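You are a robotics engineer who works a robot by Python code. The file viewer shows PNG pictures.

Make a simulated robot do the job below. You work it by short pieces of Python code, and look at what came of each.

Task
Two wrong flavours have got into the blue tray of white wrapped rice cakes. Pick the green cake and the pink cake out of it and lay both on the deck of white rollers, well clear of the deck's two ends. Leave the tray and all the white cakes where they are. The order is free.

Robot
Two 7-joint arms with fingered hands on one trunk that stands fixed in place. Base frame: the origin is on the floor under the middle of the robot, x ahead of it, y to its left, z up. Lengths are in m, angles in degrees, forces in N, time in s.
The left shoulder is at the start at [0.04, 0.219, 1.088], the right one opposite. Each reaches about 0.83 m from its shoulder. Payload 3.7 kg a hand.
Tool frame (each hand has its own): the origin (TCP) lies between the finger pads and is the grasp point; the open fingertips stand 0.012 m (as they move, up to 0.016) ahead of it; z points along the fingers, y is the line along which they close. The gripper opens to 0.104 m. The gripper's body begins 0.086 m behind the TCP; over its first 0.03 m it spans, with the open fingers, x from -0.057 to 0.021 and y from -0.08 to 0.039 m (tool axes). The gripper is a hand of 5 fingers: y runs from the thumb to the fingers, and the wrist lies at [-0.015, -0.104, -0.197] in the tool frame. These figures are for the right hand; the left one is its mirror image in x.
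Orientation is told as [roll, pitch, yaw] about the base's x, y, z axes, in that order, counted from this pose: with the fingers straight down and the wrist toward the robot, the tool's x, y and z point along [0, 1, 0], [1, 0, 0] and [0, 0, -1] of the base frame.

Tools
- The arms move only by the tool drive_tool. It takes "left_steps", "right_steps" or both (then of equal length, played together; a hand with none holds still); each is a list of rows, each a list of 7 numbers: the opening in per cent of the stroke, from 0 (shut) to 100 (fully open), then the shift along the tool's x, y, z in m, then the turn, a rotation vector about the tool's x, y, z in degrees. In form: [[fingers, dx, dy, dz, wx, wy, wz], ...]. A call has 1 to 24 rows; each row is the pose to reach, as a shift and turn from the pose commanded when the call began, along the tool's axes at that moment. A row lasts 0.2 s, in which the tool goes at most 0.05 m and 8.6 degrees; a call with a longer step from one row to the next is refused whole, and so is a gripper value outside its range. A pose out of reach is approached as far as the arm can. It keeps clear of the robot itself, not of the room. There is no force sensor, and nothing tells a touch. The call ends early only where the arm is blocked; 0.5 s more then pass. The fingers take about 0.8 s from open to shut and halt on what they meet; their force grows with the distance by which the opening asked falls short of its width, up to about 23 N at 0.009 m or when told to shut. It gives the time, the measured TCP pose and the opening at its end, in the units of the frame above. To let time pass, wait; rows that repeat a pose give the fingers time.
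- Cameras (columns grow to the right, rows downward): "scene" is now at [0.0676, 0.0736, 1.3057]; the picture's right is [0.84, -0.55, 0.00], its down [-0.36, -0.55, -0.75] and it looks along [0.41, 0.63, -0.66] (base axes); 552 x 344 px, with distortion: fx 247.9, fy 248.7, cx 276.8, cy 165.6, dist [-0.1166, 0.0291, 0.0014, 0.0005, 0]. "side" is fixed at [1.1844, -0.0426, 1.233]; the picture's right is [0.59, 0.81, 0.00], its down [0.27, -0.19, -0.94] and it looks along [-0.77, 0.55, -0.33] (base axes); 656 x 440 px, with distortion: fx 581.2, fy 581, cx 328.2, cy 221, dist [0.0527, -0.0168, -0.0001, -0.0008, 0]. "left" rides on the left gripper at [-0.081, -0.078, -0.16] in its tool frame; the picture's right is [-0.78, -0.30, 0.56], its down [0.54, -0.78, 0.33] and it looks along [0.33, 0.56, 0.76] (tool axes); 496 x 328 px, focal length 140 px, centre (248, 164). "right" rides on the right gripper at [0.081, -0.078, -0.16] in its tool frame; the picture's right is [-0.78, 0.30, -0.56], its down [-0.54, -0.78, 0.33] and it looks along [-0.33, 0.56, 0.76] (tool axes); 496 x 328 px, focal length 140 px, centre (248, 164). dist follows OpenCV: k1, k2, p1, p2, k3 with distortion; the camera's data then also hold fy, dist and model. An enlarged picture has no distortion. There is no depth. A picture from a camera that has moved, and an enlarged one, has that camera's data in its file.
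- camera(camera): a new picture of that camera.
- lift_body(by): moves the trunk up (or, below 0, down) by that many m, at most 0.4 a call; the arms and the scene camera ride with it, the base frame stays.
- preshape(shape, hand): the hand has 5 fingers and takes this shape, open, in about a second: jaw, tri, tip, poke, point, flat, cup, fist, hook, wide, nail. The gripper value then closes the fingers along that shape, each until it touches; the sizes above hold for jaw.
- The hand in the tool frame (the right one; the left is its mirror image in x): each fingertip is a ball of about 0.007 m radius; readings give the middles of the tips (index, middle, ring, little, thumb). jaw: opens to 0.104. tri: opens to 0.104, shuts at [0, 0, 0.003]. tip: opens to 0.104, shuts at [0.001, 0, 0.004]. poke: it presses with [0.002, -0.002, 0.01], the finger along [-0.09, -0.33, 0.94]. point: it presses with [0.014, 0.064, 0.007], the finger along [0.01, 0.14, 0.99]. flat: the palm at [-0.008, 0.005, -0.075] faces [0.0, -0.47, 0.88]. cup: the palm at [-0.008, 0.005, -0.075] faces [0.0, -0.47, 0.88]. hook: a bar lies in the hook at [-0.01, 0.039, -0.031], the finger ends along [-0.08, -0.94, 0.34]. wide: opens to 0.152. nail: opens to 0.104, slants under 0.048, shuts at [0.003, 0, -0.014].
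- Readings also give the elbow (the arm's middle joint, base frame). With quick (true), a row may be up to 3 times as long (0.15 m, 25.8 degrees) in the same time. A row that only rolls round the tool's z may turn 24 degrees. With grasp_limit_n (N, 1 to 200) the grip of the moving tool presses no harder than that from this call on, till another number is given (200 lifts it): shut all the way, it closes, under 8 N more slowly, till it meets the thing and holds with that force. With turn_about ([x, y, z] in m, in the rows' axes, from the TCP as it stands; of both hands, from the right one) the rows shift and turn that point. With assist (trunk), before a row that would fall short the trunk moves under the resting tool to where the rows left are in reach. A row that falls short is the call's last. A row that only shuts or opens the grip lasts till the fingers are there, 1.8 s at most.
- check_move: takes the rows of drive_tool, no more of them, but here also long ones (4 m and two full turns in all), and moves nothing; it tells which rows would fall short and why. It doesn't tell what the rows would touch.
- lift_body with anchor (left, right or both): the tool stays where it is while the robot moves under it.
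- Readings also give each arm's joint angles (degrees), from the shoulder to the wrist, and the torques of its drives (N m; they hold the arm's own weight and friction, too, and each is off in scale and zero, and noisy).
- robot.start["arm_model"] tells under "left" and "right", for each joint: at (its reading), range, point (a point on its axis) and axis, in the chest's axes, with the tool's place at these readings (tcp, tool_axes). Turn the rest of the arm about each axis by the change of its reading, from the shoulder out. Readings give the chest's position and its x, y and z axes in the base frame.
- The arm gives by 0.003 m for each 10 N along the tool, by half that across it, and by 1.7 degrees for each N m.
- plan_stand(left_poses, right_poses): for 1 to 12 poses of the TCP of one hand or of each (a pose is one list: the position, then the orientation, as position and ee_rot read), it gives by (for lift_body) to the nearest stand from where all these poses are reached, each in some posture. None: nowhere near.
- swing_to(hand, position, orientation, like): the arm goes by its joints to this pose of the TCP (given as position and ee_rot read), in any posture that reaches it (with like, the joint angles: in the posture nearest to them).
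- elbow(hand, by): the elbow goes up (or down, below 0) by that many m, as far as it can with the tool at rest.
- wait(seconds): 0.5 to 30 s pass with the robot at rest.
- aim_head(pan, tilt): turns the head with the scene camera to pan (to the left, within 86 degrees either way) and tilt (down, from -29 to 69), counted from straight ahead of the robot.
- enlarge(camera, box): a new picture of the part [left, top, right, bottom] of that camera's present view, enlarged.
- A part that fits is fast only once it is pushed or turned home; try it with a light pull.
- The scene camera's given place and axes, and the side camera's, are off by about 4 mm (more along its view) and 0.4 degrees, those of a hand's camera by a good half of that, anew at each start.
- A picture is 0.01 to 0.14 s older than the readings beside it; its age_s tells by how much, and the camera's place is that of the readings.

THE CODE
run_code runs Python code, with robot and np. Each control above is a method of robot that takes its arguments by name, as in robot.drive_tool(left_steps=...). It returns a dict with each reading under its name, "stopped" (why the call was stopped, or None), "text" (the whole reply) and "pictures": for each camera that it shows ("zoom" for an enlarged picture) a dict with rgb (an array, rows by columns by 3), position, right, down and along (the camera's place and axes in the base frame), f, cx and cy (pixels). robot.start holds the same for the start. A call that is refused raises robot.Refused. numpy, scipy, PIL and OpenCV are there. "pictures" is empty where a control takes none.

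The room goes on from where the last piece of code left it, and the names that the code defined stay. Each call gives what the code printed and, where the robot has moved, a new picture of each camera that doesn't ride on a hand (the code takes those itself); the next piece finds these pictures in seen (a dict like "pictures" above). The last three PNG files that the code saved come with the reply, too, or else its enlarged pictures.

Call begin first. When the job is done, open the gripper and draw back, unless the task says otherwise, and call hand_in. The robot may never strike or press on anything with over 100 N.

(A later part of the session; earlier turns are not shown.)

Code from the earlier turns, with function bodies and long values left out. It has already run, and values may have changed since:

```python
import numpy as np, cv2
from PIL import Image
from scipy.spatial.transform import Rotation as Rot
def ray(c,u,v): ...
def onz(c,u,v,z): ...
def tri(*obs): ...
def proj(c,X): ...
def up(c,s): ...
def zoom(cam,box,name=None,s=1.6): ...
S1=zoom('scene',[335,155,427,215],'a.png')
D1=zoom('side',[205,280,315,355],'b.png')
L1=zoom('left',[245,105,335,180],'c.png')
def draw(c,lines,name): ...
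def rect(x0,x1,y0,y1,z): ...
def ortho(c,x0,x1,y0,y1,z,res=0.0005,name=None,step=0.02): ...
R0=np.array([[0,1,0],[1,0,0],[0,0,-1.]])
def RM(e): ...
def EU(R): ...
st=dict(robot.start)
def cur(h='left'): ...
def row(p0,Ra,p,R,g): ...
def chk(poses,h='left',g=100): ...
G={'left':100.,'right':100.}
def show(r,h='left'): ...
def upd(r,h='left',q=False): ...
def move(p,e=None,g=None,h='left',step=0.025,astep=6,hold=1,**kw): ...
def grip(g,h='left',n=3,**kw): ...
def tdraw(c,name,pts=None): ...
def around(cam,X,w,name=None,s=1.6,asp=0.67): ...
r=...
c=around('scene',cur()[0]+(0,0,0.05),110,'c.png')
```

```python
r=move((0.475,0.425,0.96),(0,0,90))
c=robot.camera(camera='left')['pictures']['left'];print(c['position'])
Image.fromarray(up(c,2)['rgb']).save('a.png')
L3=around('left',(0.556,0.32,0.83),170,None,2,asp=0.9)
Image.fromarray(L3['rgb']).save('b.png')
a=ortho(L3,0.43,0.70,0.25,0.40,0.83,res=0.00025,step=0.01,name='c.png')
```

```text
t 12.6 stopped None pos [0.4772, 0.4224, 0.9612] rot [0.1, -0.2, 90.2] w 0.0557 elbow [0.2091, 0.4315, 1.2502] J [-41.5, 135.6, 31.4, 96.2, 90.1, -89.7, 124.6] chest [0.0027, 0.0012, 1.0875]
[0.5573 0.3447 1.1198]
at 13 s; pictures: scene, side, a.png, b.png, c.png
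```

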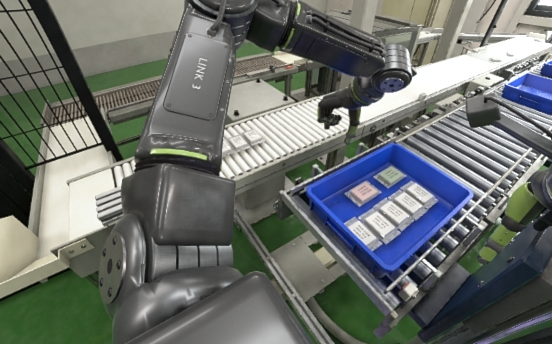

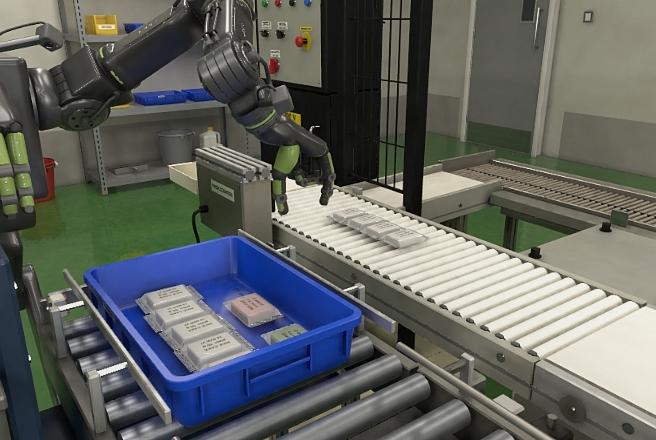

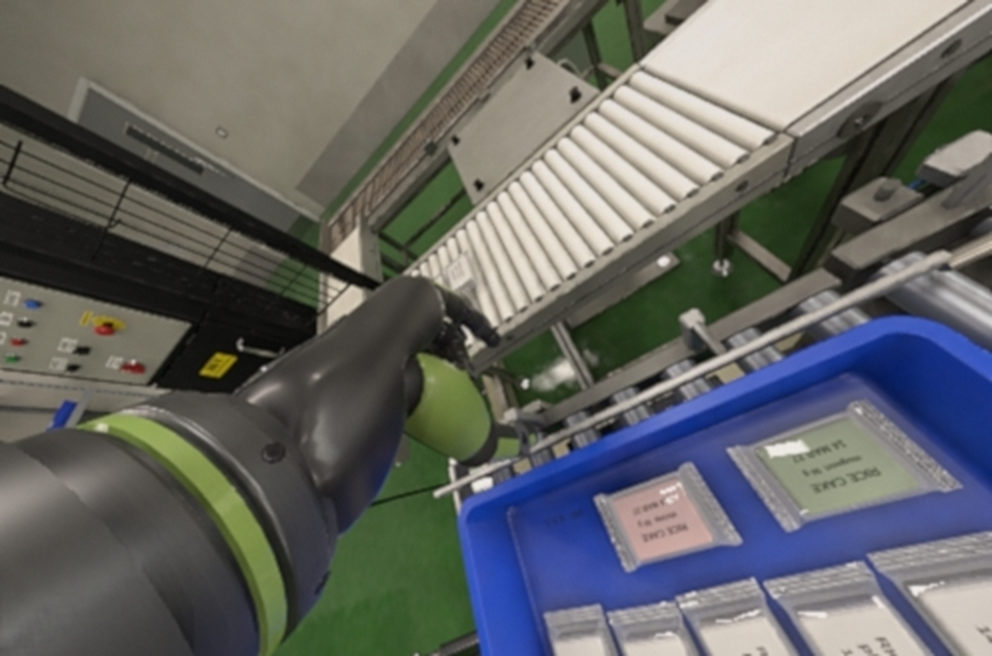

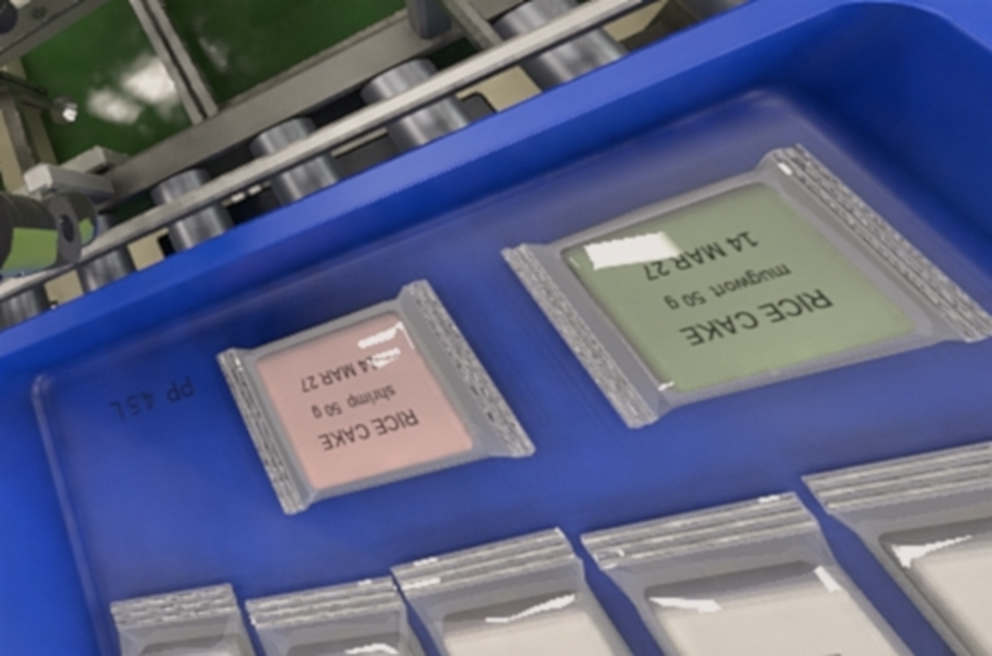

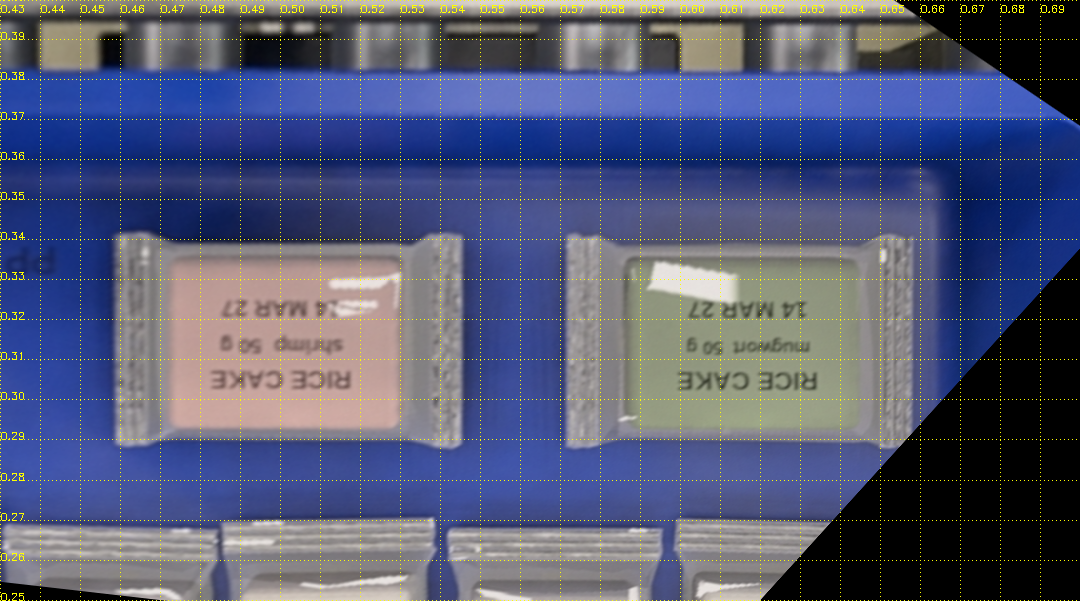

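```python
for n,o in dict(pA=((93,346),(470,124),(350,424),(217,355)),pB=((232,466),(171,220),(460,355),(288,515)),pC=((436,340),(430,445),(370,218),(535,453)),pD=((297,232),(747,342),(272,287),(428,281))).items():
    print(n,tri(*[(c,*p) for c,p in zip((S1,D1,L1,L3),o)]),tri((L1,*o[2]),(L3,*o[3])))
E=(0,-6,90);print(RM(E))
r=move((0.5005,0.312,0.93),E,g=53,hold=2)
r=move((0.5005,0.312,0.895),E,step=0.012,hold=2)
def tips(h='left'):
    p,R=cur(h);return [p+R@np.array(t) for t in st[h+'_fingertips']]
def mark(c,name,extra=[]):
    im=c['rgb'].copy();T=tips()
    for t in [T[0],T[4]]:
        u,v=proj(c,t);rr=0.007*c['f']/((t-c['position'])@c['along'])
        cv2.circle(im,(int(round(u)),int(round(v))),int(rr),(255,255,0),1,cv2.LINE_AA)
    for t in extra:
        u,v=proj(c,t);cv2.drawMarker(im,(int(round(u)),int(round(v))),(255,0,0),cv2.MARKER_CROSS,10)
    Image.fromarray(im).save(name)
def look(ws=(150,130,100),dz=-0.01):
    X=cur()[0]+(0,0,dz);out=[]
    for cam,w,n in zip(('side','left','scene'),ws,('a.png','b.png','c.png')):
        c=around(cam,X,w,asp=0.75);mark(c,n);out.append(c)
    print(np.round(tips()[0],4),np.round(tips()[4],4))
    return out
V=look(dz=-0.03)
```

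```text
pA (array([0.4568, 0.3404, 0.8269]), [0.0011, 0.0019, 0.0015, 0.0017]) (array([0.4575, 0.3404, 0.8241]), [0.001, 0.001])
pB (array([0.4571, 0.2868, 0.8263]), [0.0009, 0.0014, 0.0009, 0.0015]) (array([0.4579, 0.2866, 0.824 ]), [0.0006, 0.0006])
pC (array([0.5429, 0.2864, 0.8259]), [0.0003, 0.0012, 0.0015, 0.0016]) (array([0.5443, 0.2859, 0.8222]), [0.0007, 0.0007])
pD (array([0.5438, 0.3402, 0.8257]), [0.0006, 0.0016, 0.0019, 0.0018]) (array([0.5454, 0.3404, 0.8205]), [0.0002, 0.0002])
[[-1.00000000e+00  1.66533454e-16  2.08166817e-17]
 [ 1.66533454e-16  9.94521895e-01  1.04528463e-01]
 [ 0.00000000e+00  1.04528463e-01 -9.94521895e-01]]
t 14.3 stopped None pos [0.4983, 0.3133, 0.9306] rot [0.1, -5.6, 89.7] w 0.0564 elbow [0.2833, 0.3801, 1.2136] J [-59.9, 146.4, 51.7, 94.5, 86.8, -102.3, 139.7] chest [0.0043, 0.0015, 1.0866]
t 15.3 stopped None pos [0.5006, 0.3109, 0.8937] rot [-0.1, -6.1, 90.2] w 0.0564 elbow [0.2964, 0.3782, 1.1923] J [-65.4, 146.7, 52.7, 94.1, 83.7, -101.2, 143.1] chest [0.0046, 0.0013, 1.0865]
[0.5    0.3462 0.8931] [0.5008 0.2758 0.8864]
at 15 s; pictures: scene, side, a.png, b.png, c.png
```

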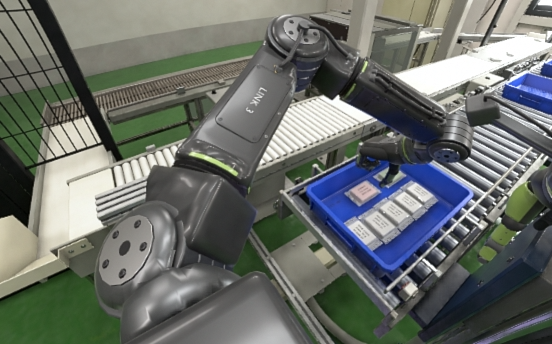

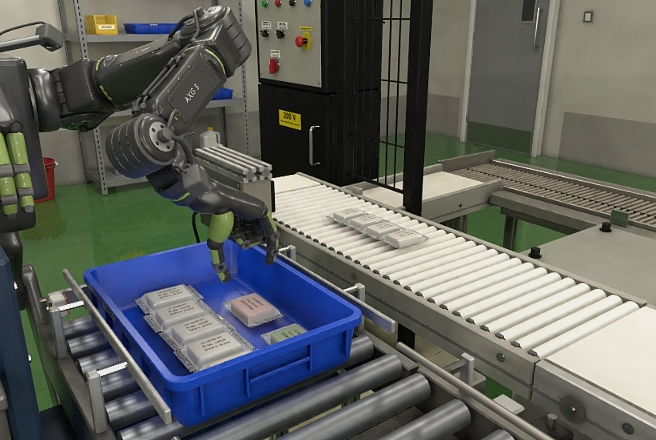

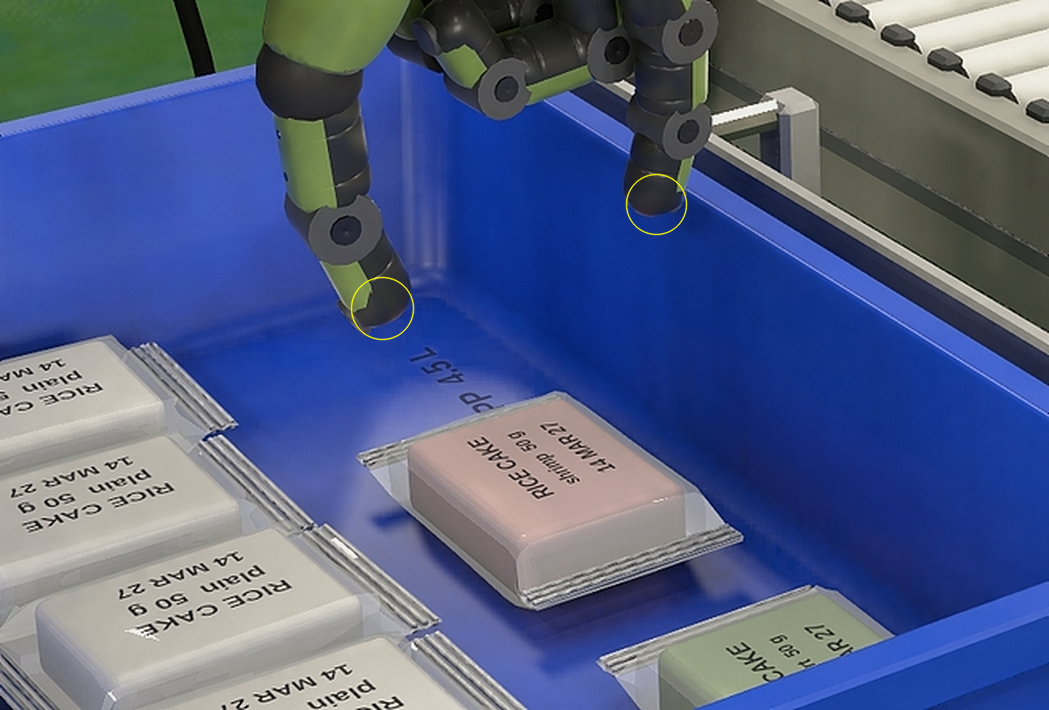

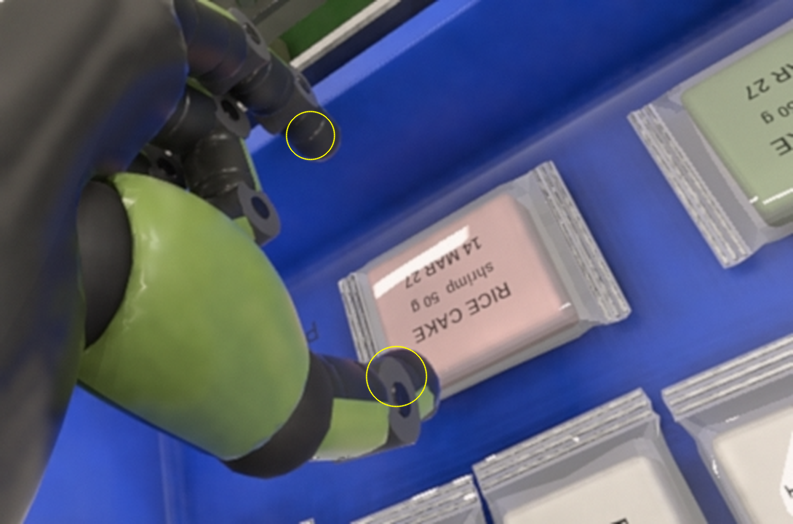

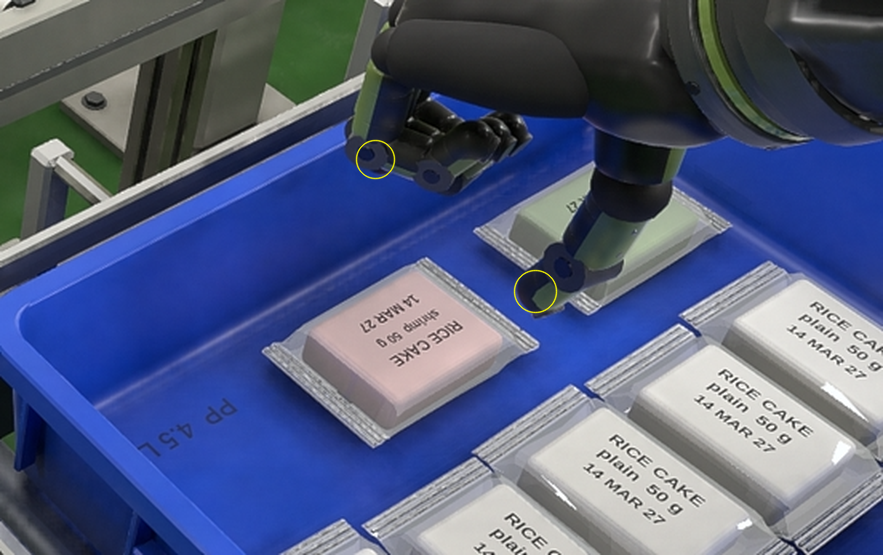

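```python
L4=V[1]
for n,o in dict(pA=((350,424),(217,355),(338,281)),pC=((370,218),(535,453),(631,315)),pD=((272,287),(428,281),(550,160)),gA=((249,244),(502,250),(628,117)),gB=((342,178),(634,428),(727,268))).items():
    print(n,tri(*[(c,*p) for c,p in zip((L1,L3,L4),o)]),tri((L3,*o[1]),(L4,*o[2])),tri((L1,*o[0]),(L4,*o[2])))
print('idx',tri((V[0],656,187),(L4,316,137)),tips()[0])
print('thumb',tri((V[0],383,297),(V[2],538,293)),tips()[4])
chk([((0.501,0.3125,0.86),E),((0.501,0.3125,0.828),E)],g=53)
chk([((0.614,0.3125,0.92),E),((0.614,0.3125,0.828),E)],g=53)
```

```text
pA (array([0.4575, 0.3404, 0.824 ]), [0.0009, 0.001, 0.0001]) (array([0.4567, 0.3413, 0.8223]), [0.0, 0.0]) (array([0.4577, 0.3397, 0.8243]), [0.0003, 0.0003])
pC (array([0.5444, 0.2858, 0.822 ]), [0.0006, 0.0007, 0.0001]) (array([0.5441, 0.2862, 0.8204]), [0.0001, 0.0001]) (array([0.5445, 0.2854, 0.8224]), [0.0002, 0.0002])
pD (array([0.545 , 0.3405, 0.8216]), [0.0004, 0.0006, 0.0005]) (array([0.5453, 0.3402, 0.8233]), [0.0003, 0.0003]) (array([0.5447, 0.3407, 0.8217]), [0.0003, 0.0003])
gA (array([0.5729, 0.3402, 0.8232]), [0.0008, 0.0011, 0.0008]) (array([0.5727, 0.3412, 0.8202]), [0.0003, 0.0003]) (array([0.5727, 0.3394, 0.8241]), [0.0003, 0.0003])
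gB (array([0.573 , 0.286 , 0.8229]), [0.0005, 0.0007, 0.0003]) (array([0.5729, 0.2863, 0.8211]), [0.0001, 0.0001]) (array([0.5729, 0.2855, 0.8235]), [0.0001, 0.0001])
idx (array([0.5041, 0.3423, 0.8983]), [0.0019, 0.0019]) [0.49998443 0.34615692 0.89314273]
thumb (array([0.5003, 0.2752, 0.888 ]), [0.0012, 0.0012]) [0.50082872 0.27577462 0.88642637]
left hand would fall short: row 1, 2 (row 1: joint 1, 2 at its end (1 is at the shoulder); short by 0.023 m and 0.0 degrees; another posture of the arm reaches the last pose; with assist the robot looks for a place from which the rows are in reach)
left fingertips at the last pose, as now bent (base frame): [[0.502, 0.349, 0.829], [0.493, 0.304, 0.876], [0.477, 0.301, 0.883], [0.466, 0.299, 0.89], [0.502, 0.278, 0.822]]
left hand would fall short: row 1, 2 (row 1: joint 1, 2 at its end (1 is at the shoulder); short by 0.112 m and 0.0 degrees; another posture of the arm reaches the last pose; with assist the robot looks for a place from which the rows are in reach)
left fingertips at the last pose, as now bent (base frame): [[0.615, 0.349, 0.829], [0.606, 0.304, 0.875], [0.59, 0.301, 0.883], [0.579, 0.299, 0.89], [0.615, 0.278, 0.822]]
at 15 s; pictures: scene, side
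```

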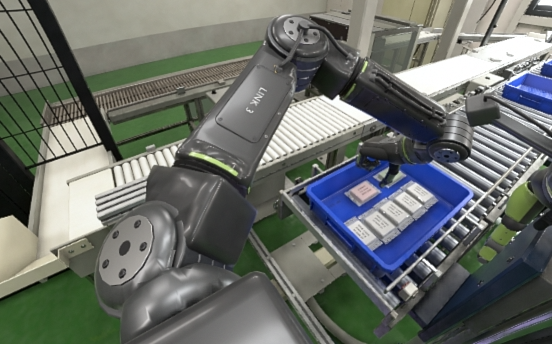

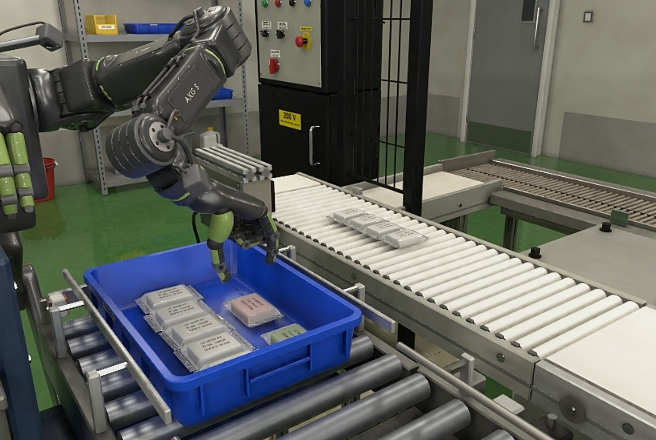

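```python
r=move((0.46,0.38,1.04),(0,0,75),step=0.02,hold=1)
AM=robot.start['arm_model']['left']
def fk(q,ch=None):
    ch=np.array(st['chest position']) if ch is None else ch
    Rr=np.eye(3);t=np.zeros(3);pts=[]
    for i in range(7):
        a=np.array(AM['axis'][i]);p=np.array(AM['point'][i])
        pts.append(Rr@p+t+ch)
        Ri=Rot.from_rotvec(a/np.linalg.norm(a)*np.radians(q[i]-AM['at'][i])).as_matrix()
        t=t+Rr@(p-Ri@p);Rr=Rr@Ri
    return Rr@np.array(AM['tcp'])+t+ch,Rr@np.array(AM['tool_axes']).T,np.array(pts)
p,R,pts=fk(st['left_joint angles']);print(p,EU(R),pts[3])
from scipy.optimize import least_squares
lo,hi=np.array(AM['range']).T
def ik(P,e,q0,ch=None,w=0.0003):
    Rt=RM(e)
    def f(q):
        p,R,_=fk(q,ch)
        return np.r_[(p-P)*10,Rot.from_matrix(R@Rt.T).as_rotvec(),w*np.radians(q-q0)*10]
    s=least_squares(f,np.clip(q0,lo+3.1,hi-3.1),bounds=(lo+3,hi-3))
    return s.x,np.linalg.norm(s.fun[:6])
rng=np.random.default_rng(0)
for P,e in (((0.501,0.3125,0.826),E),((0.615,0.3125,0.826),E),((0.52,0.68,0.81),E)):
    print(P);out=[]
    for k in range(40):
        q,er=ik(np.array(P),e,rng.uniform(lo,hi))
        if er<0.003: out.append((min(np.minimum(q-lo,hi-q)),q))
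    for m,q in sorted(out,key=lambda a:-a[0])[:7]: print('  ',round(m),q.round(),fk(q)[2][3].round(3))
```

```text
t 17.8 stopped None pos [0.4625, 0.38, 1.0416] rot [0.2, -0.3, 75.0] w 0.0564 elbow [0.1804, 0.4532, 1.2481] J [-37.5, 130.0, 48.2, 102.6, 86.2, -101.6, 112.0] chest [0.0042, 0.0018, 1.0867]
[0.46388633 0.37807694 1.04580399] [ 6.53307631e-02 -6.11727551e-01  7.49769348e+01] [0.18501187 0.45197411 1.2509737 ]
(0.501, 0.3125, 0.826)
   14 [ 101.   36. -120.   93. -106.  101.  -34.] [0.308 0.39  1.128]
   8 [  94.   38. -110.   93.   68. -107.  144.] [0.304 0.4   1.1  ]
   6 [  92.   39. -106.   93. -115.  109.  -37.] [0.303 0.403 1.09 ]
   5 [  38.  -18.   14.   93.  109.  104. -126.] [0.243 0.123 0.86 ]
   3 [ 115.   25. -144.   93.   89.  -84.  148.] [0.316 0.342 1.195]
   3 [  38.  -20.   16.   93.  -72. -103.   54.] [0.243 0.116 0.863]
   3 [  88.   40. -102.   93.   62. -112.  141.] [0.3   0.406 1.076]
(0.615, 0.3125, 0.826)
   22 [  97.   18. -125.   54. -101.   92.  -55.] [0.349 0.303 1.112]
   21 [  97.   18. -126.   54. -100.   91.  -55.] [0.349 0.302 1.113]
   18 [  92.   21. -113.   54.   69.  -97.  124.] [0.347 0.314 1.09 ]
   18 [  98.   17. -129.   54.   83.  -90.  125.] [0.35  0.298 1.119]
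   14 [  87.   22. -102.   54. -120.  101.  -58.] [0.344 0.32  1.07 ]
   14 [  57.   -9.   12.   54.  -59. -101.   74.] [0.317 0.173 0.933]
   9 [ 101.   14. -138.   54.   91.  -85.  126.] [0.351 0.285 1.133]
(0.52, 0.68, 0.81)
   43 [ 60.  21.  46.  45. -59. -69.  45.] [0.302 0.347 0.955]
   43 [ 59.  23.  41.  45. -55. -71.  46.] [0.297 0.353 0.951]
   41 [  86.   57. -106.   45. -122.   70.  -89.] [0.233 0.473 1.069]
   39 [ 55.  28.  26.  45. -40. -76.  51.] [0.279 0.376 0.943]
   38 [ 71.  15.  72.  45. -87. -57.  41.] [0.33  0.32  0.994]
   37 [ 74.  14.  80.  45. -95. -54.  41.] [0.335 0.316 1.008]
   37 [  77.   14.   86.   45. -102.  -51.   41.] [0.339 0.315 1.02 ]
at 18 s; pictures: scene, side
```

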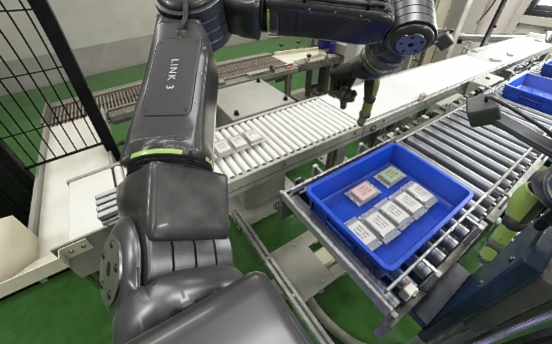

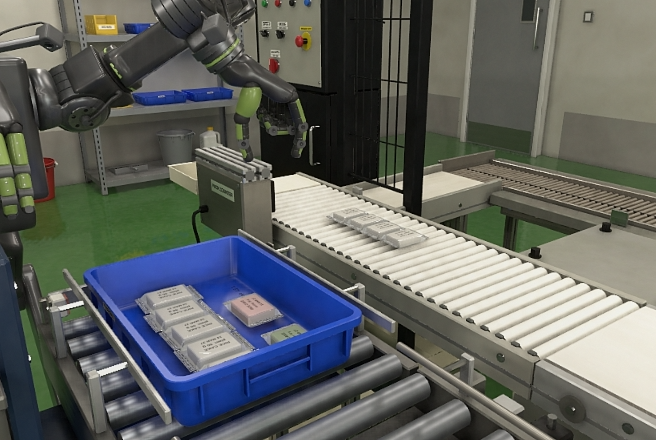

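```python
def sim(q0,q1,n=10):
    for s in np.linspace(0,1,n+1):
        p,R,pts=fk(q0+(q1-q0)*s);print('   %.1f'%s,'tcp',p.round(3),'wrist',pts[5].round(3),'elbow',pts[3].round(3),'z',R[:,2].round(2))
q0=np.array(st['left_joint angles'])
for P,e in (((0.46,0.40,1.04),(0,0,75)),((0.40,0.45,1.08),(0,0,45))):
    q1,er=ik(np.array(P),e,np.array([120,50,-120,100,86,-100,112.]));print(P,q1.round(),er)
    sim(q0,q1)
```

```text
(0.46, 0.4, 1.04) [ 133.   58. -119.  103.   78. -108.  108.] 2.0512351939099497e-06
   0.0 tcp [0.464 0.378 1.046] wrist [0.422 0.279 1.242] elbow [0.185 0.452 1.251] z [ 0.    0.01 -1.  ]
   0.1 tcp [0.422 0.466 1.067] wrist [0.39  0.36  1.262] elbow [0.122 0.48  1.251] z [ 0.06  0.01 -1.  ]
   0.2 tcp [0.376 0.525 1.058] wrist [0.354 0.431 1.26 ] elbow [0.071 0.503 1.228] z [ 0.1  -0.06 -0.99]
   0.3 tcp [0.344 0.552 1.024] wrist [0.326 0.481 1.236] elbow [0.039 0.52  1.189] z [ 0.12 -0.16 -0.98]
   0.4 tcp [0.336 0.549 0.982] wrist [0.319 0.505 1.201] elbow [0.032 0.531 1.145] z [ 0.13 -0.29 -0.95]
   0.5 tcp [0.351 0.522 0.947] wrist [0.332 0.502 1.169] elbow [0.047 0.536 1.107] z [ 0.11 -0.39 -0.91]
   0.6 tcp [0.379 0.482 0.929] wrist [0.36  0.476 1.152] elbow [0.08  0.535 1.085] z [ 0.07 -0.45 -0.89]
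   0.7 tcp [0.41  0.439 0.931] wrist [0.39  0.433 1.154] elbow [0.121 0.527 1.085] z [ 0.01 -0.44 -0.9 ]
   0.8 tcp [0.436 0.406 0.952] wrist [0.412 0.383 1.173] elbow [0.158 0.515 1.109] z [-0.03 -0.36 -0.93]
   0.9 tcp [0.454 0.392 0.988] wrist [0.422 0.336 1.203] elbow [0.182 0.498 1.152] z [-0.04 -0.2  -0.98]
   1.0 tcp [0.46 0.4  1.04] wrist [0.418 0.303 1.237] elbow [0.184 0.477 1.208] z [-0. -0. -1.]
(0.4, 0.45, 1.08) [ 141.   80. -108.  113.   74. -106.   68.] 9.815327513747103e-06
   0.0 tcp [0.464 0.378 1.046] wrist [0.422 0.279 1.242] elbow [0.185 0.452 1.251] z [ 0.    0.01 -1.  ]
   0.1 tcp [0.425 0.454 1.084] wrist [0.386 0.342 1.274] elbow [0.123 0.472 1.262] z [ 0.04  0.05 -1.  ]
   0.2 tcp [0.379 0.511 1.096] wrist [0.345 0.401 1.288] elbow [0.068 0.49  1.251] z [ 0.07  0.03 -1.  ]
   0.3 tcp [0.339 0.547 1.085] wrist [0.307 0.449 1.284] elbow [0.026 0.506 1.223] z [ 0.08 -0.03 -1.  ]
   0.4 tcp [0.317 0.561 1.06 ] wrist [0.282 0.481 1.266] elbow [0.002 0.519 1.185] z [ 0.09 -0.12 -0.99]
   0.5 tcp [0.315 0.556 1.033] wrist [0.273 0.497 1.244] elbow [-0.002  0.528  1.146] z [ 0.09 -0.21 -0.97]
   0.6 tcp [0.33  0.536 1.014] wrist [0.279 0.494 1.228] elbow [0.011 0.534 1.116] z [ 0.07 -0.27 -0.96]
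   0.7 tcp [0.353 0.509 1.01 ] wrist [0.294 0.477 1.223] elbow [0.035 0.536 1.098] z [ 0.03 -0.29 -0.96]
   0.8 tcp [0.376 0.482 1.021] wrist [0.309 0.45  1.232] elbow [0.062 0.536 1.098] z [ 0.01 -0.24 -0.97]
   0.9 tcp [0.393 0.46  1.046] wrist [0.317 0.418 1.252] elbow [0.085 0.533 1.114] z [-0.01 -0.14 -0.99]
   1.0 tcp [0.4  0.45 1.08] wrist [0.315 0.387 1.277] elbow [0.096 0.527 1.143] z [-0. -0. -1.]
at 18 s; pictures: none, as the robot has not moved
```

```python
r=move((0.43,0.42,1.08),(0,0,55))
q0=np.array(st['left_joint angles'])
P,e=(0.42,0.44,1.08),(0,0,50)
q1,er=ik(np.array(P),e,np.array([141,75,-115,110,78,-104,75.]));print(q1.round(),er);sim(q0,q1,6)
r=upd(robot.swing_to(hand='left',position=list(P),orientation=list(e),like=[float(x) for x in q1]))
print(r['text'])
```

```text
t 19.4 stopped None pos [0.4284, 0.4195, 1.0793] rot [-0.2, 0.0, 54.8] w 0.0564 elbow [0.1153, 0.5032, 1.216] J [-25.0, 115.1, 47.8, 109.0, 80.9, -99.2, 85.3] chest [0.0004, 0.0021, 1.0876]
[ 142.   73. -114.  109.   74. -104.   75.] 4.2523329033974494e-07
   0.0 tcp [0.427 0.418 1.083] wrist [0.353 0.342 1.28 ] elbow [0.114 0.5   1.218] z [ 0.01 -0.   -1.  ]
   0.2 tcp [0.379 0.493 1.082] wrist [0.314 0.414 1.281] elbow [0.053 0.518 1.196] z [ 0.04 -0.05 -1.  ]
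   0.3 tcp [0.354 0.52  1.05 ] wrist [0.291 0.461 1.256] elbow [0.026 0.531 1.15 ] z [ 0.06 -0.17 -0.98]
   0.5 tcp [0.364 0.505 1.018] wrist [0.298 0.471 1.229] elbow [0.038 0.536 1.11 ] z [ 0.05 -0.27 -0.96]
   0.7 tcp [0.392 0.469 1.012] wrist [0.322 0.446 1.223] elbow [0.072 0.535 1.097] z [ 0.01 -0.28 -0.96]
   0.8 tcp [0.415 0.44  1.035] wrist [0.342 0.405 1.243] elbow [0.105 0.528 1.12 ] z [-0.01 -0.19 -0.98]
   1.0 tcp [0.42 0.44 1.08] wrist [0.341 0.37  1.277] elbow [0.112 0.518 1.17 ] z [-0. -0. -1.]
t 25.1 stopped None pos [0.42, 0.4406, 1.0809] rot [-0.2, 0.4, 49.7] w 0.0564 elbow [0.1156, 0.5161, 1.1624] J [137.8, 73.7, -107.6, 109.0, 73.8, -106.2, 74.4] chest [0.0009, 0.0015, 1.0844]
t: 25.1
left_position: [0.42, 0.4406, 1.0809]
left_ee_rot: [-0.2, 0.4, 49.7]
left_gripper_width: 0.0564
left_shape: tip
left_fingertips: [[0.0005, 0.035, 0.0043], [0.0095, -0.0042, -0.0477], [0.0247, -0.0065, -0.055], [0.0359, -0.0081, -0.0614], [-0.0001, -0.0357, 0.0035]]
left_joint angles: [137.8, 73.7, -107.6, 109.0, 73.8, -106.2, 74.4]
left_joint torques: [7.36, -7.47, 6.33, -0.96, -0.71, 0.24, 0.08]
left_elbow: [0.1156, 0.5161, 1.1624]
right_position: [0.4239, 0.047, 1.0298]
right_ee_rot: [-0.1, 0.1, -0.2]
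right_gripper_width: 0.1036
right_shape: jaw
right_fingertips: [[0.0065, 0.0586, 0.0036], [-0.0111, 0.0584, 0.0042], [-0.0281, 0.0591, 0.0002], [-0.0428, 0.0568, -0.0187], [-0.0006, -0.0586, 0.0016]]
right_joint angles: [109.2, 10.9, -81.9, 105.8, -105.6, 99.0, -87.5]
right_joint torques: [16.62, 0.85, 6.38, -2.75, -0.92, -0.11, 0.04]
right_elbow: [0.3357, -0.2582, 1.1907]
trunk travel left (down, up): [-0.325, 0.146]
chest position: [0.0009, 0.0015, 1.0844]
chest axes: [[1.0, 0.0, -0.0011], [0.0, 1.0, -0.002], [0.0011, 0.002, 1.0]]
head pan, tilt: [56.7, 41.2]
at 25 s; pictures: scene, side
```

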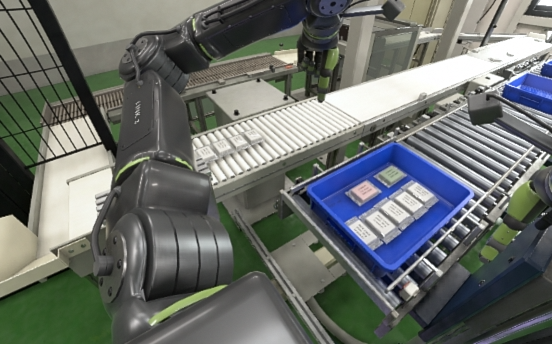

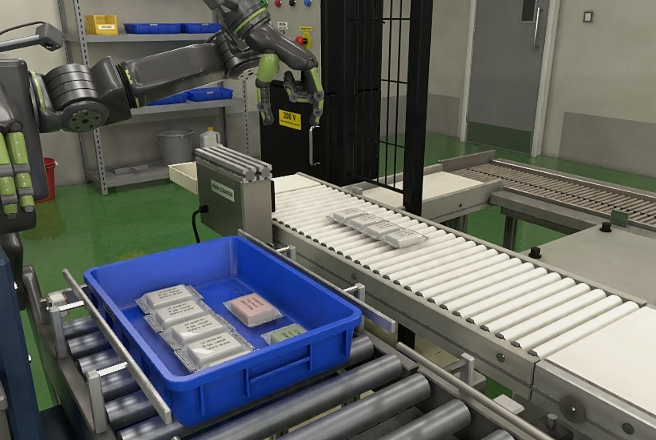

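```python
chk([((0.501,0.3125,0.94),E),((0.501,0.3125,0.824),E),((0.501,0.3125,0.95),E),((0.50,0.70,0.95),E),((0.50,0.70,0.808),E),((0.50,0.70,0.95),E),((0.615,0.3125,0.95),E),((0.615,0.3125,0.824),E)],g=53)
r=move((0.501,0.3125,0.94),E,hold=2)
r=move((0.501,0.3125,0.89),E,step=0.012,hold=2)
V=look(dz=-0.03)
```

```text
every row is in reach
left fingertips at the last pose, as now bent (base frame): [[0.616, 0.35, 0.822], [0.607, 0.306, 0.869], [0.591, 0.302, 0.876], [0.58, 0.3, 0.883], [0.616, 0.279, 0.815]]
t 27.6 stopped None pos [0.5027, 0.3138, 0.9378] rot [-0.2, -6.3, 90.3] w 0.0564 elbow [0.2886, 0.3928, 1.1969] J [115.7, 35.3, -121.0, 93.1, 82.5, -107.9, 139.1] chest [0.0025, 0.0015, 1.0871]
t 29.0 stopped None pos [0.4993, 0.3139, 0.8907] rot [0.0, -6.3, 90.3] w 0.0564 elbow [0.2937, 0.3908, 1.175] J [111.5, 35.2, -123.2, 94.4, 80.6, -103.9, 143.0] chest [0.0027, 0.0013, 1.0868]
[0.4986 0.3492 0.8903] [0.4996 0.2788 0.8833]
at 29 s; pictures: scene, side, a.png, b.png, c.png
```

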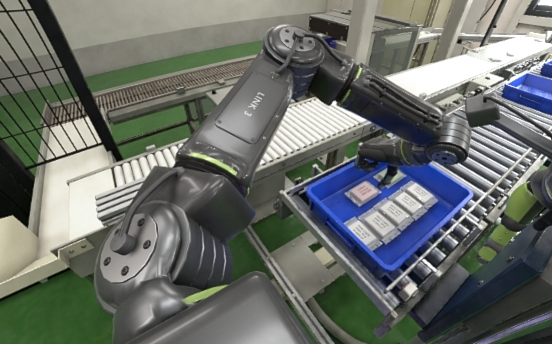

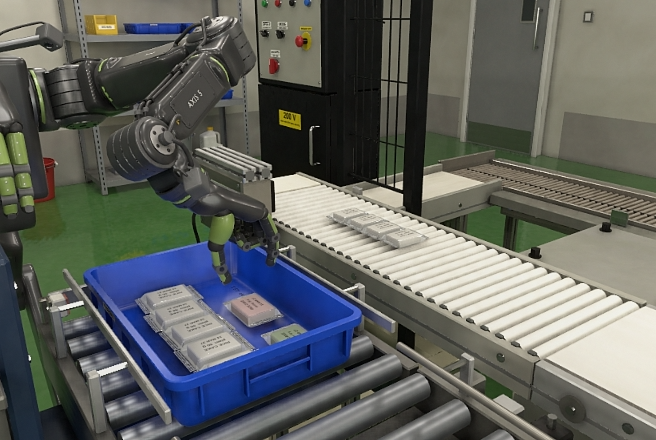

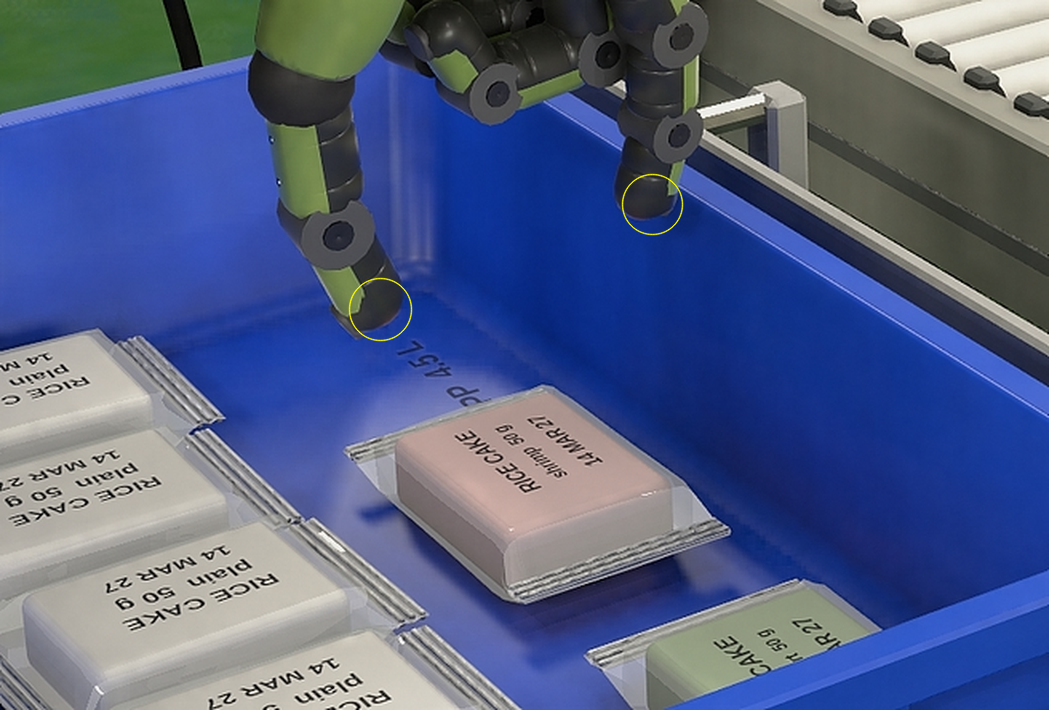

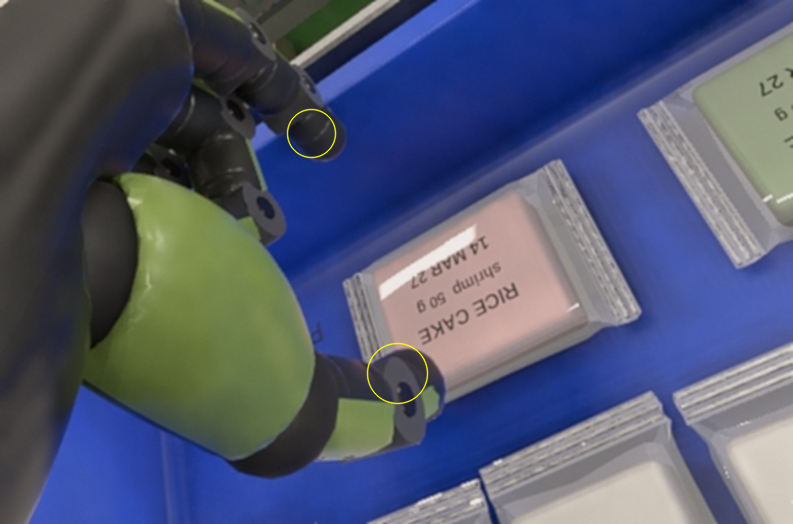

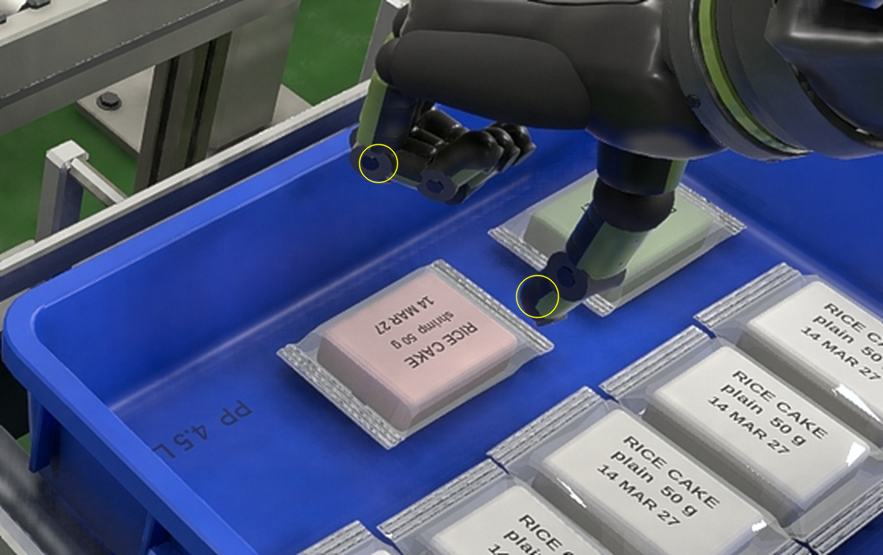

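```python
def nudge(d,n=None,hold=2,step=0.006,h='left',g=None,**kw):
    p0,Ra=cur(h);d=Ra.T@np.array(d,float)
    if g is not None:G[h]=float(g)
    n=n or int(max(1,np.ceil(np.linalg.norm(d)/step)))
    rows=[[G[h]]+[float(x) for x in d*k/n]+[0,0,0] for k in range(1,n+1)]
    return upd(robot.drive_tool(**{h+'_steps':rows+[rows[-1]]*hold},**kw),h)
r=nudge((0,0,-0.04))
V=look(ws=(120,130,90),dz=-0.005)
```

```text
t 30.9 stopped None pos [0.4998, 0.3116, 0.8512] rot [0.0, -6.4, 90.2] w 0.0564 elbow [0.3056, 0.3855, 1.1561] J [106.6, 34.4, -123.9, 93.5, 78.0, -101.1, 145.5] chest [0.0028, 0.0012, 1.0868]
[0.4992 0.3469 0.8508] [0.5    0.2765 0.8437]
at 31 s; pictures: scene, side, a.png, b.png, c.png
```

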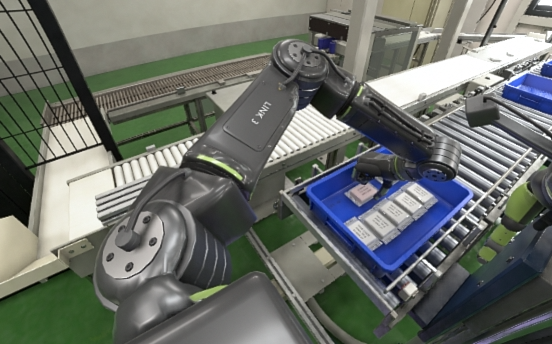

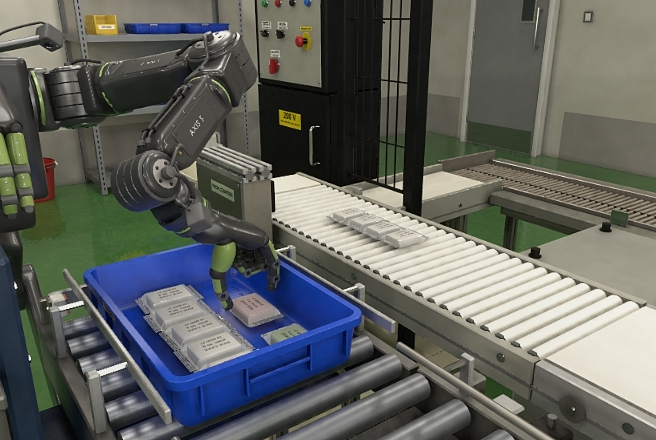

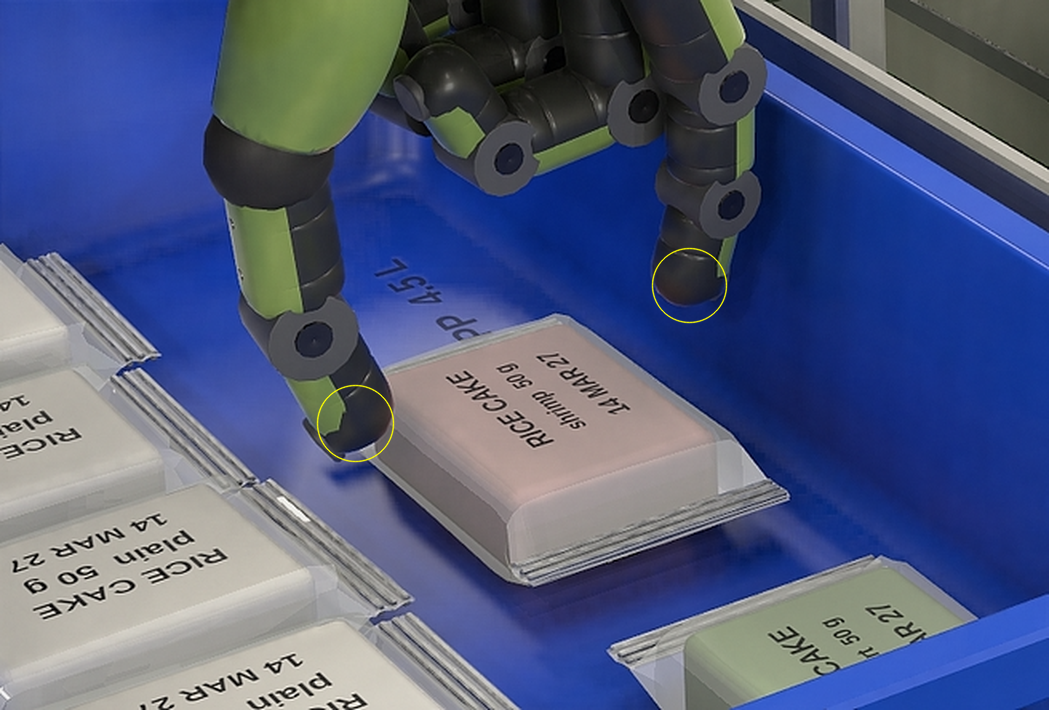

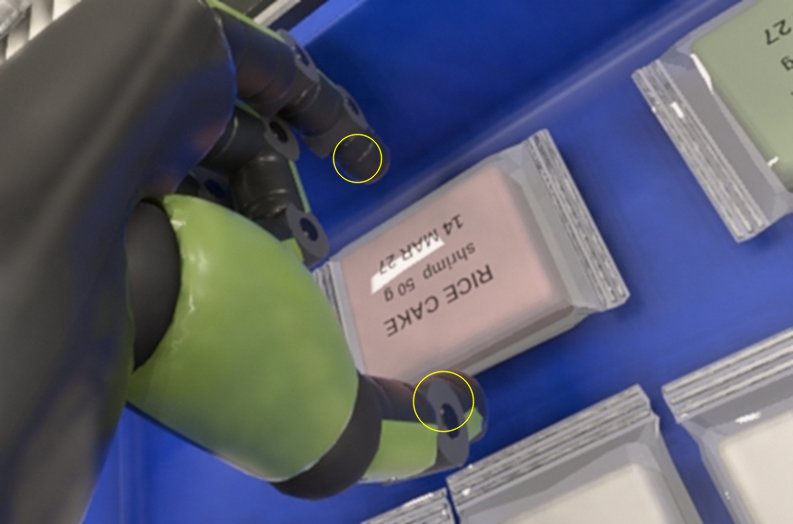

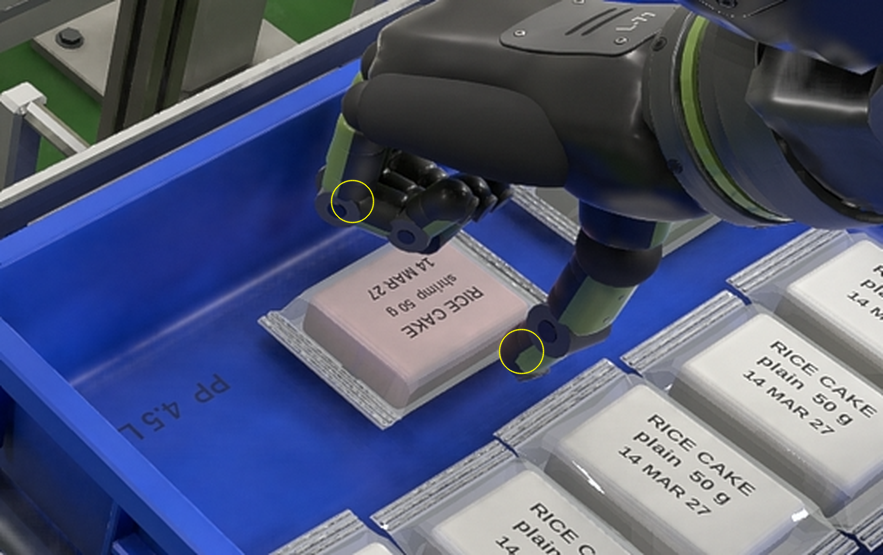

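```python
r=nudge((0,0.0015,-0.020),step=0.004)
V=look(ws=(110,110,80),dz=0.005)
print(r['left_joint torques'],r['left_fingertips'])
```

```text
t 32.6 stopped None pos [0.4999, 0.3118, 0.8316] rot [0.0, -6.4, 90.3] w 0.0564 elbow [0.3072, 0.3848, 1.1446] J [104.2, 34.1, -124.2, 92.7, 76.6, -99.6, 146.4] chest [0.0028, 0.0012, 1.0868]
[0.4992 0.3471 0.8312] [0.5002 0.2767 0.8241]
[15.31, 0.04, 5.29, -0.62, -0.4, -0.68, 0.07] [[0.0005, 0.035, 0.0043], [0.0095, -0.0042, -0.0477], [0.0247, -0.0065, -0.055], [0.0359, -0.0081, -0.0614], [-0.0001, -0.0357, 0.0035]]
at 33 s; pictures: scene, side, a.png, b.png, c.png
```

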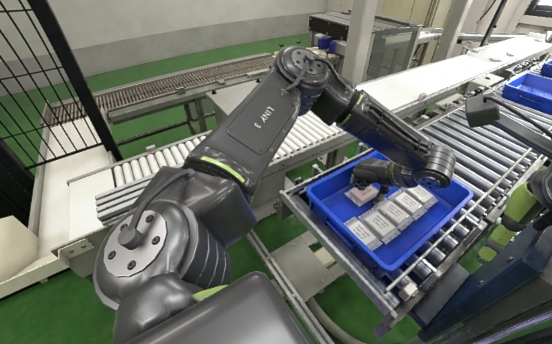

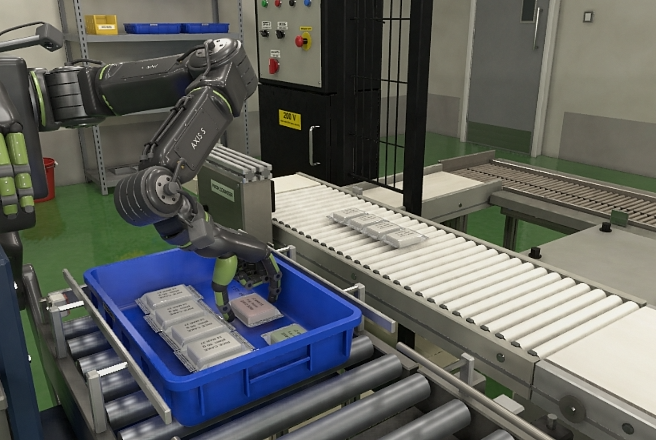

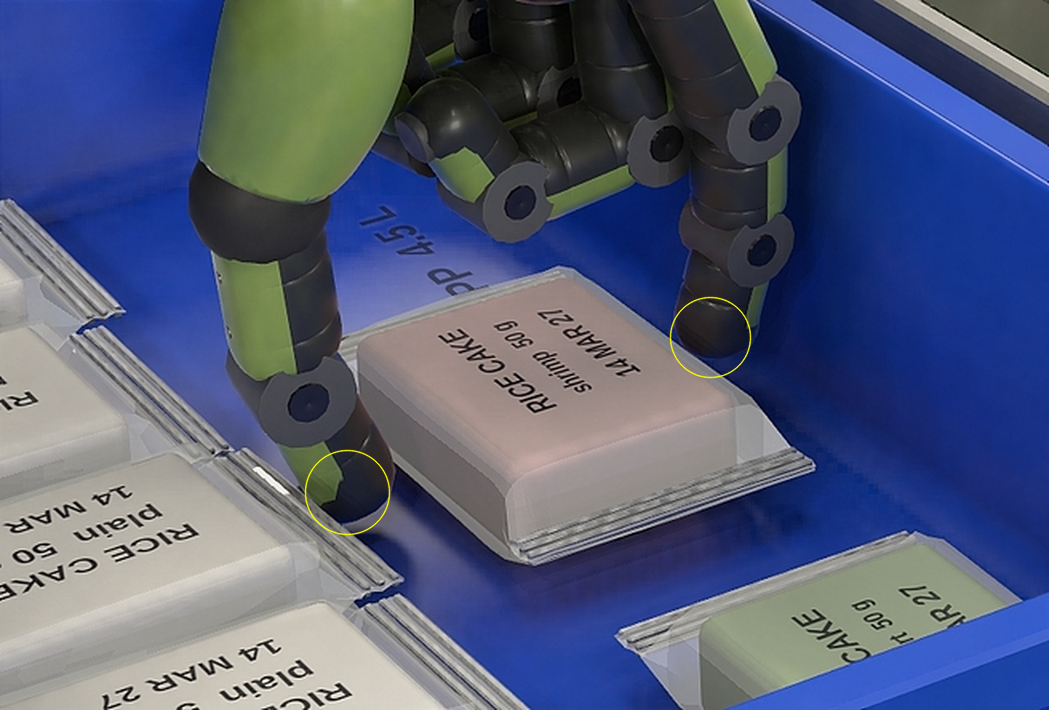

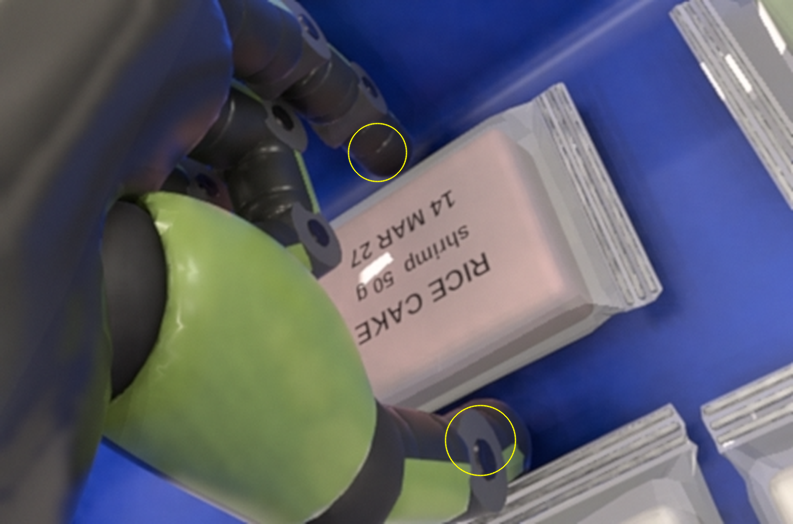

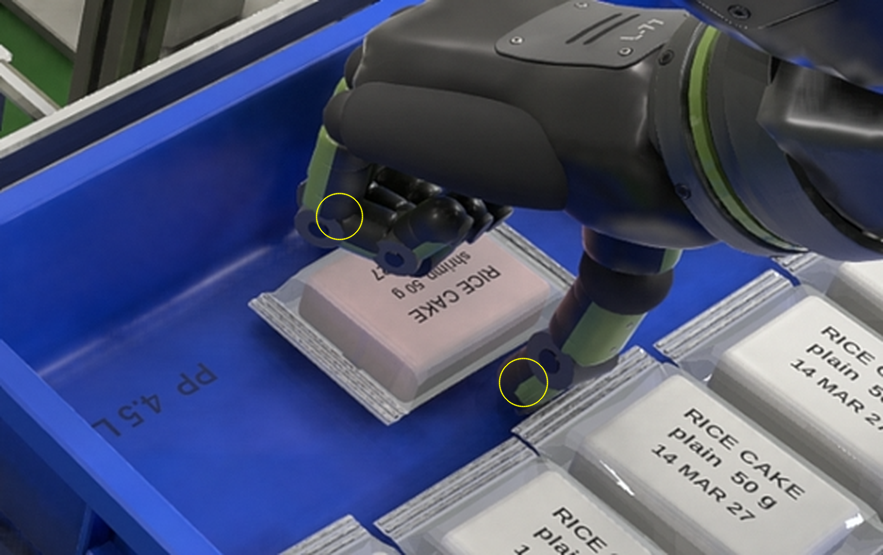

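```python
def pivot(pt,rv_base,d=(0,0,0),n=4,hold=2,h='left'):
    p0,Ra=cur(h);rows=[]
    for k in range(1,n+1):
        Q=Rot.from_rotvec(np.array(rv_base,float)*k/n,degrees=True).as_matrix()
        rows.append(row(p0,Ra,pt+Q@(p0-pt)+np.array(d)*k/n,Q@Ra,G[h]))
    return upd(robot.drive_tool(**{h+'_steps':rows+[rows[-1]]*hold}),h)
r=pivot(tips()[4],(-3,0,0),(0,0,-0.0015))
V=look(ws=(110,110,80),dz=0.005)
print(r['left_joint torques'],r['left_fingertips'])
```

```text
t 33.9 stopped None pos [0.4991, 0.3138, 0.8286] rot [0.0, -3.2, 90.2] w 0.0564 elbow [0.3013, 0.3945, 1.142] J [104.0, 36.1, -123.3, 93.2, 76.9, -97.7, 145.4] chest [0.0026, 0.0012, 1.0868]
[0.4985 0.349  0.8263] [0.4993 0.2784 0.8231]
[13.61, -0.23, 4.92, -0.62, -0.17, -0.48, 0.02] [[0.0005, 0.035, 0.0043], [0.0095, -0.0042, -0.0477], [0.0247, -0.0065, -0.055], [0.0359, -0.0081, -0.0614], [-0.0001, -0.0357, 0.0035]]
at 34 s; pictures: scene, side, a.png, b.png, c.png
```

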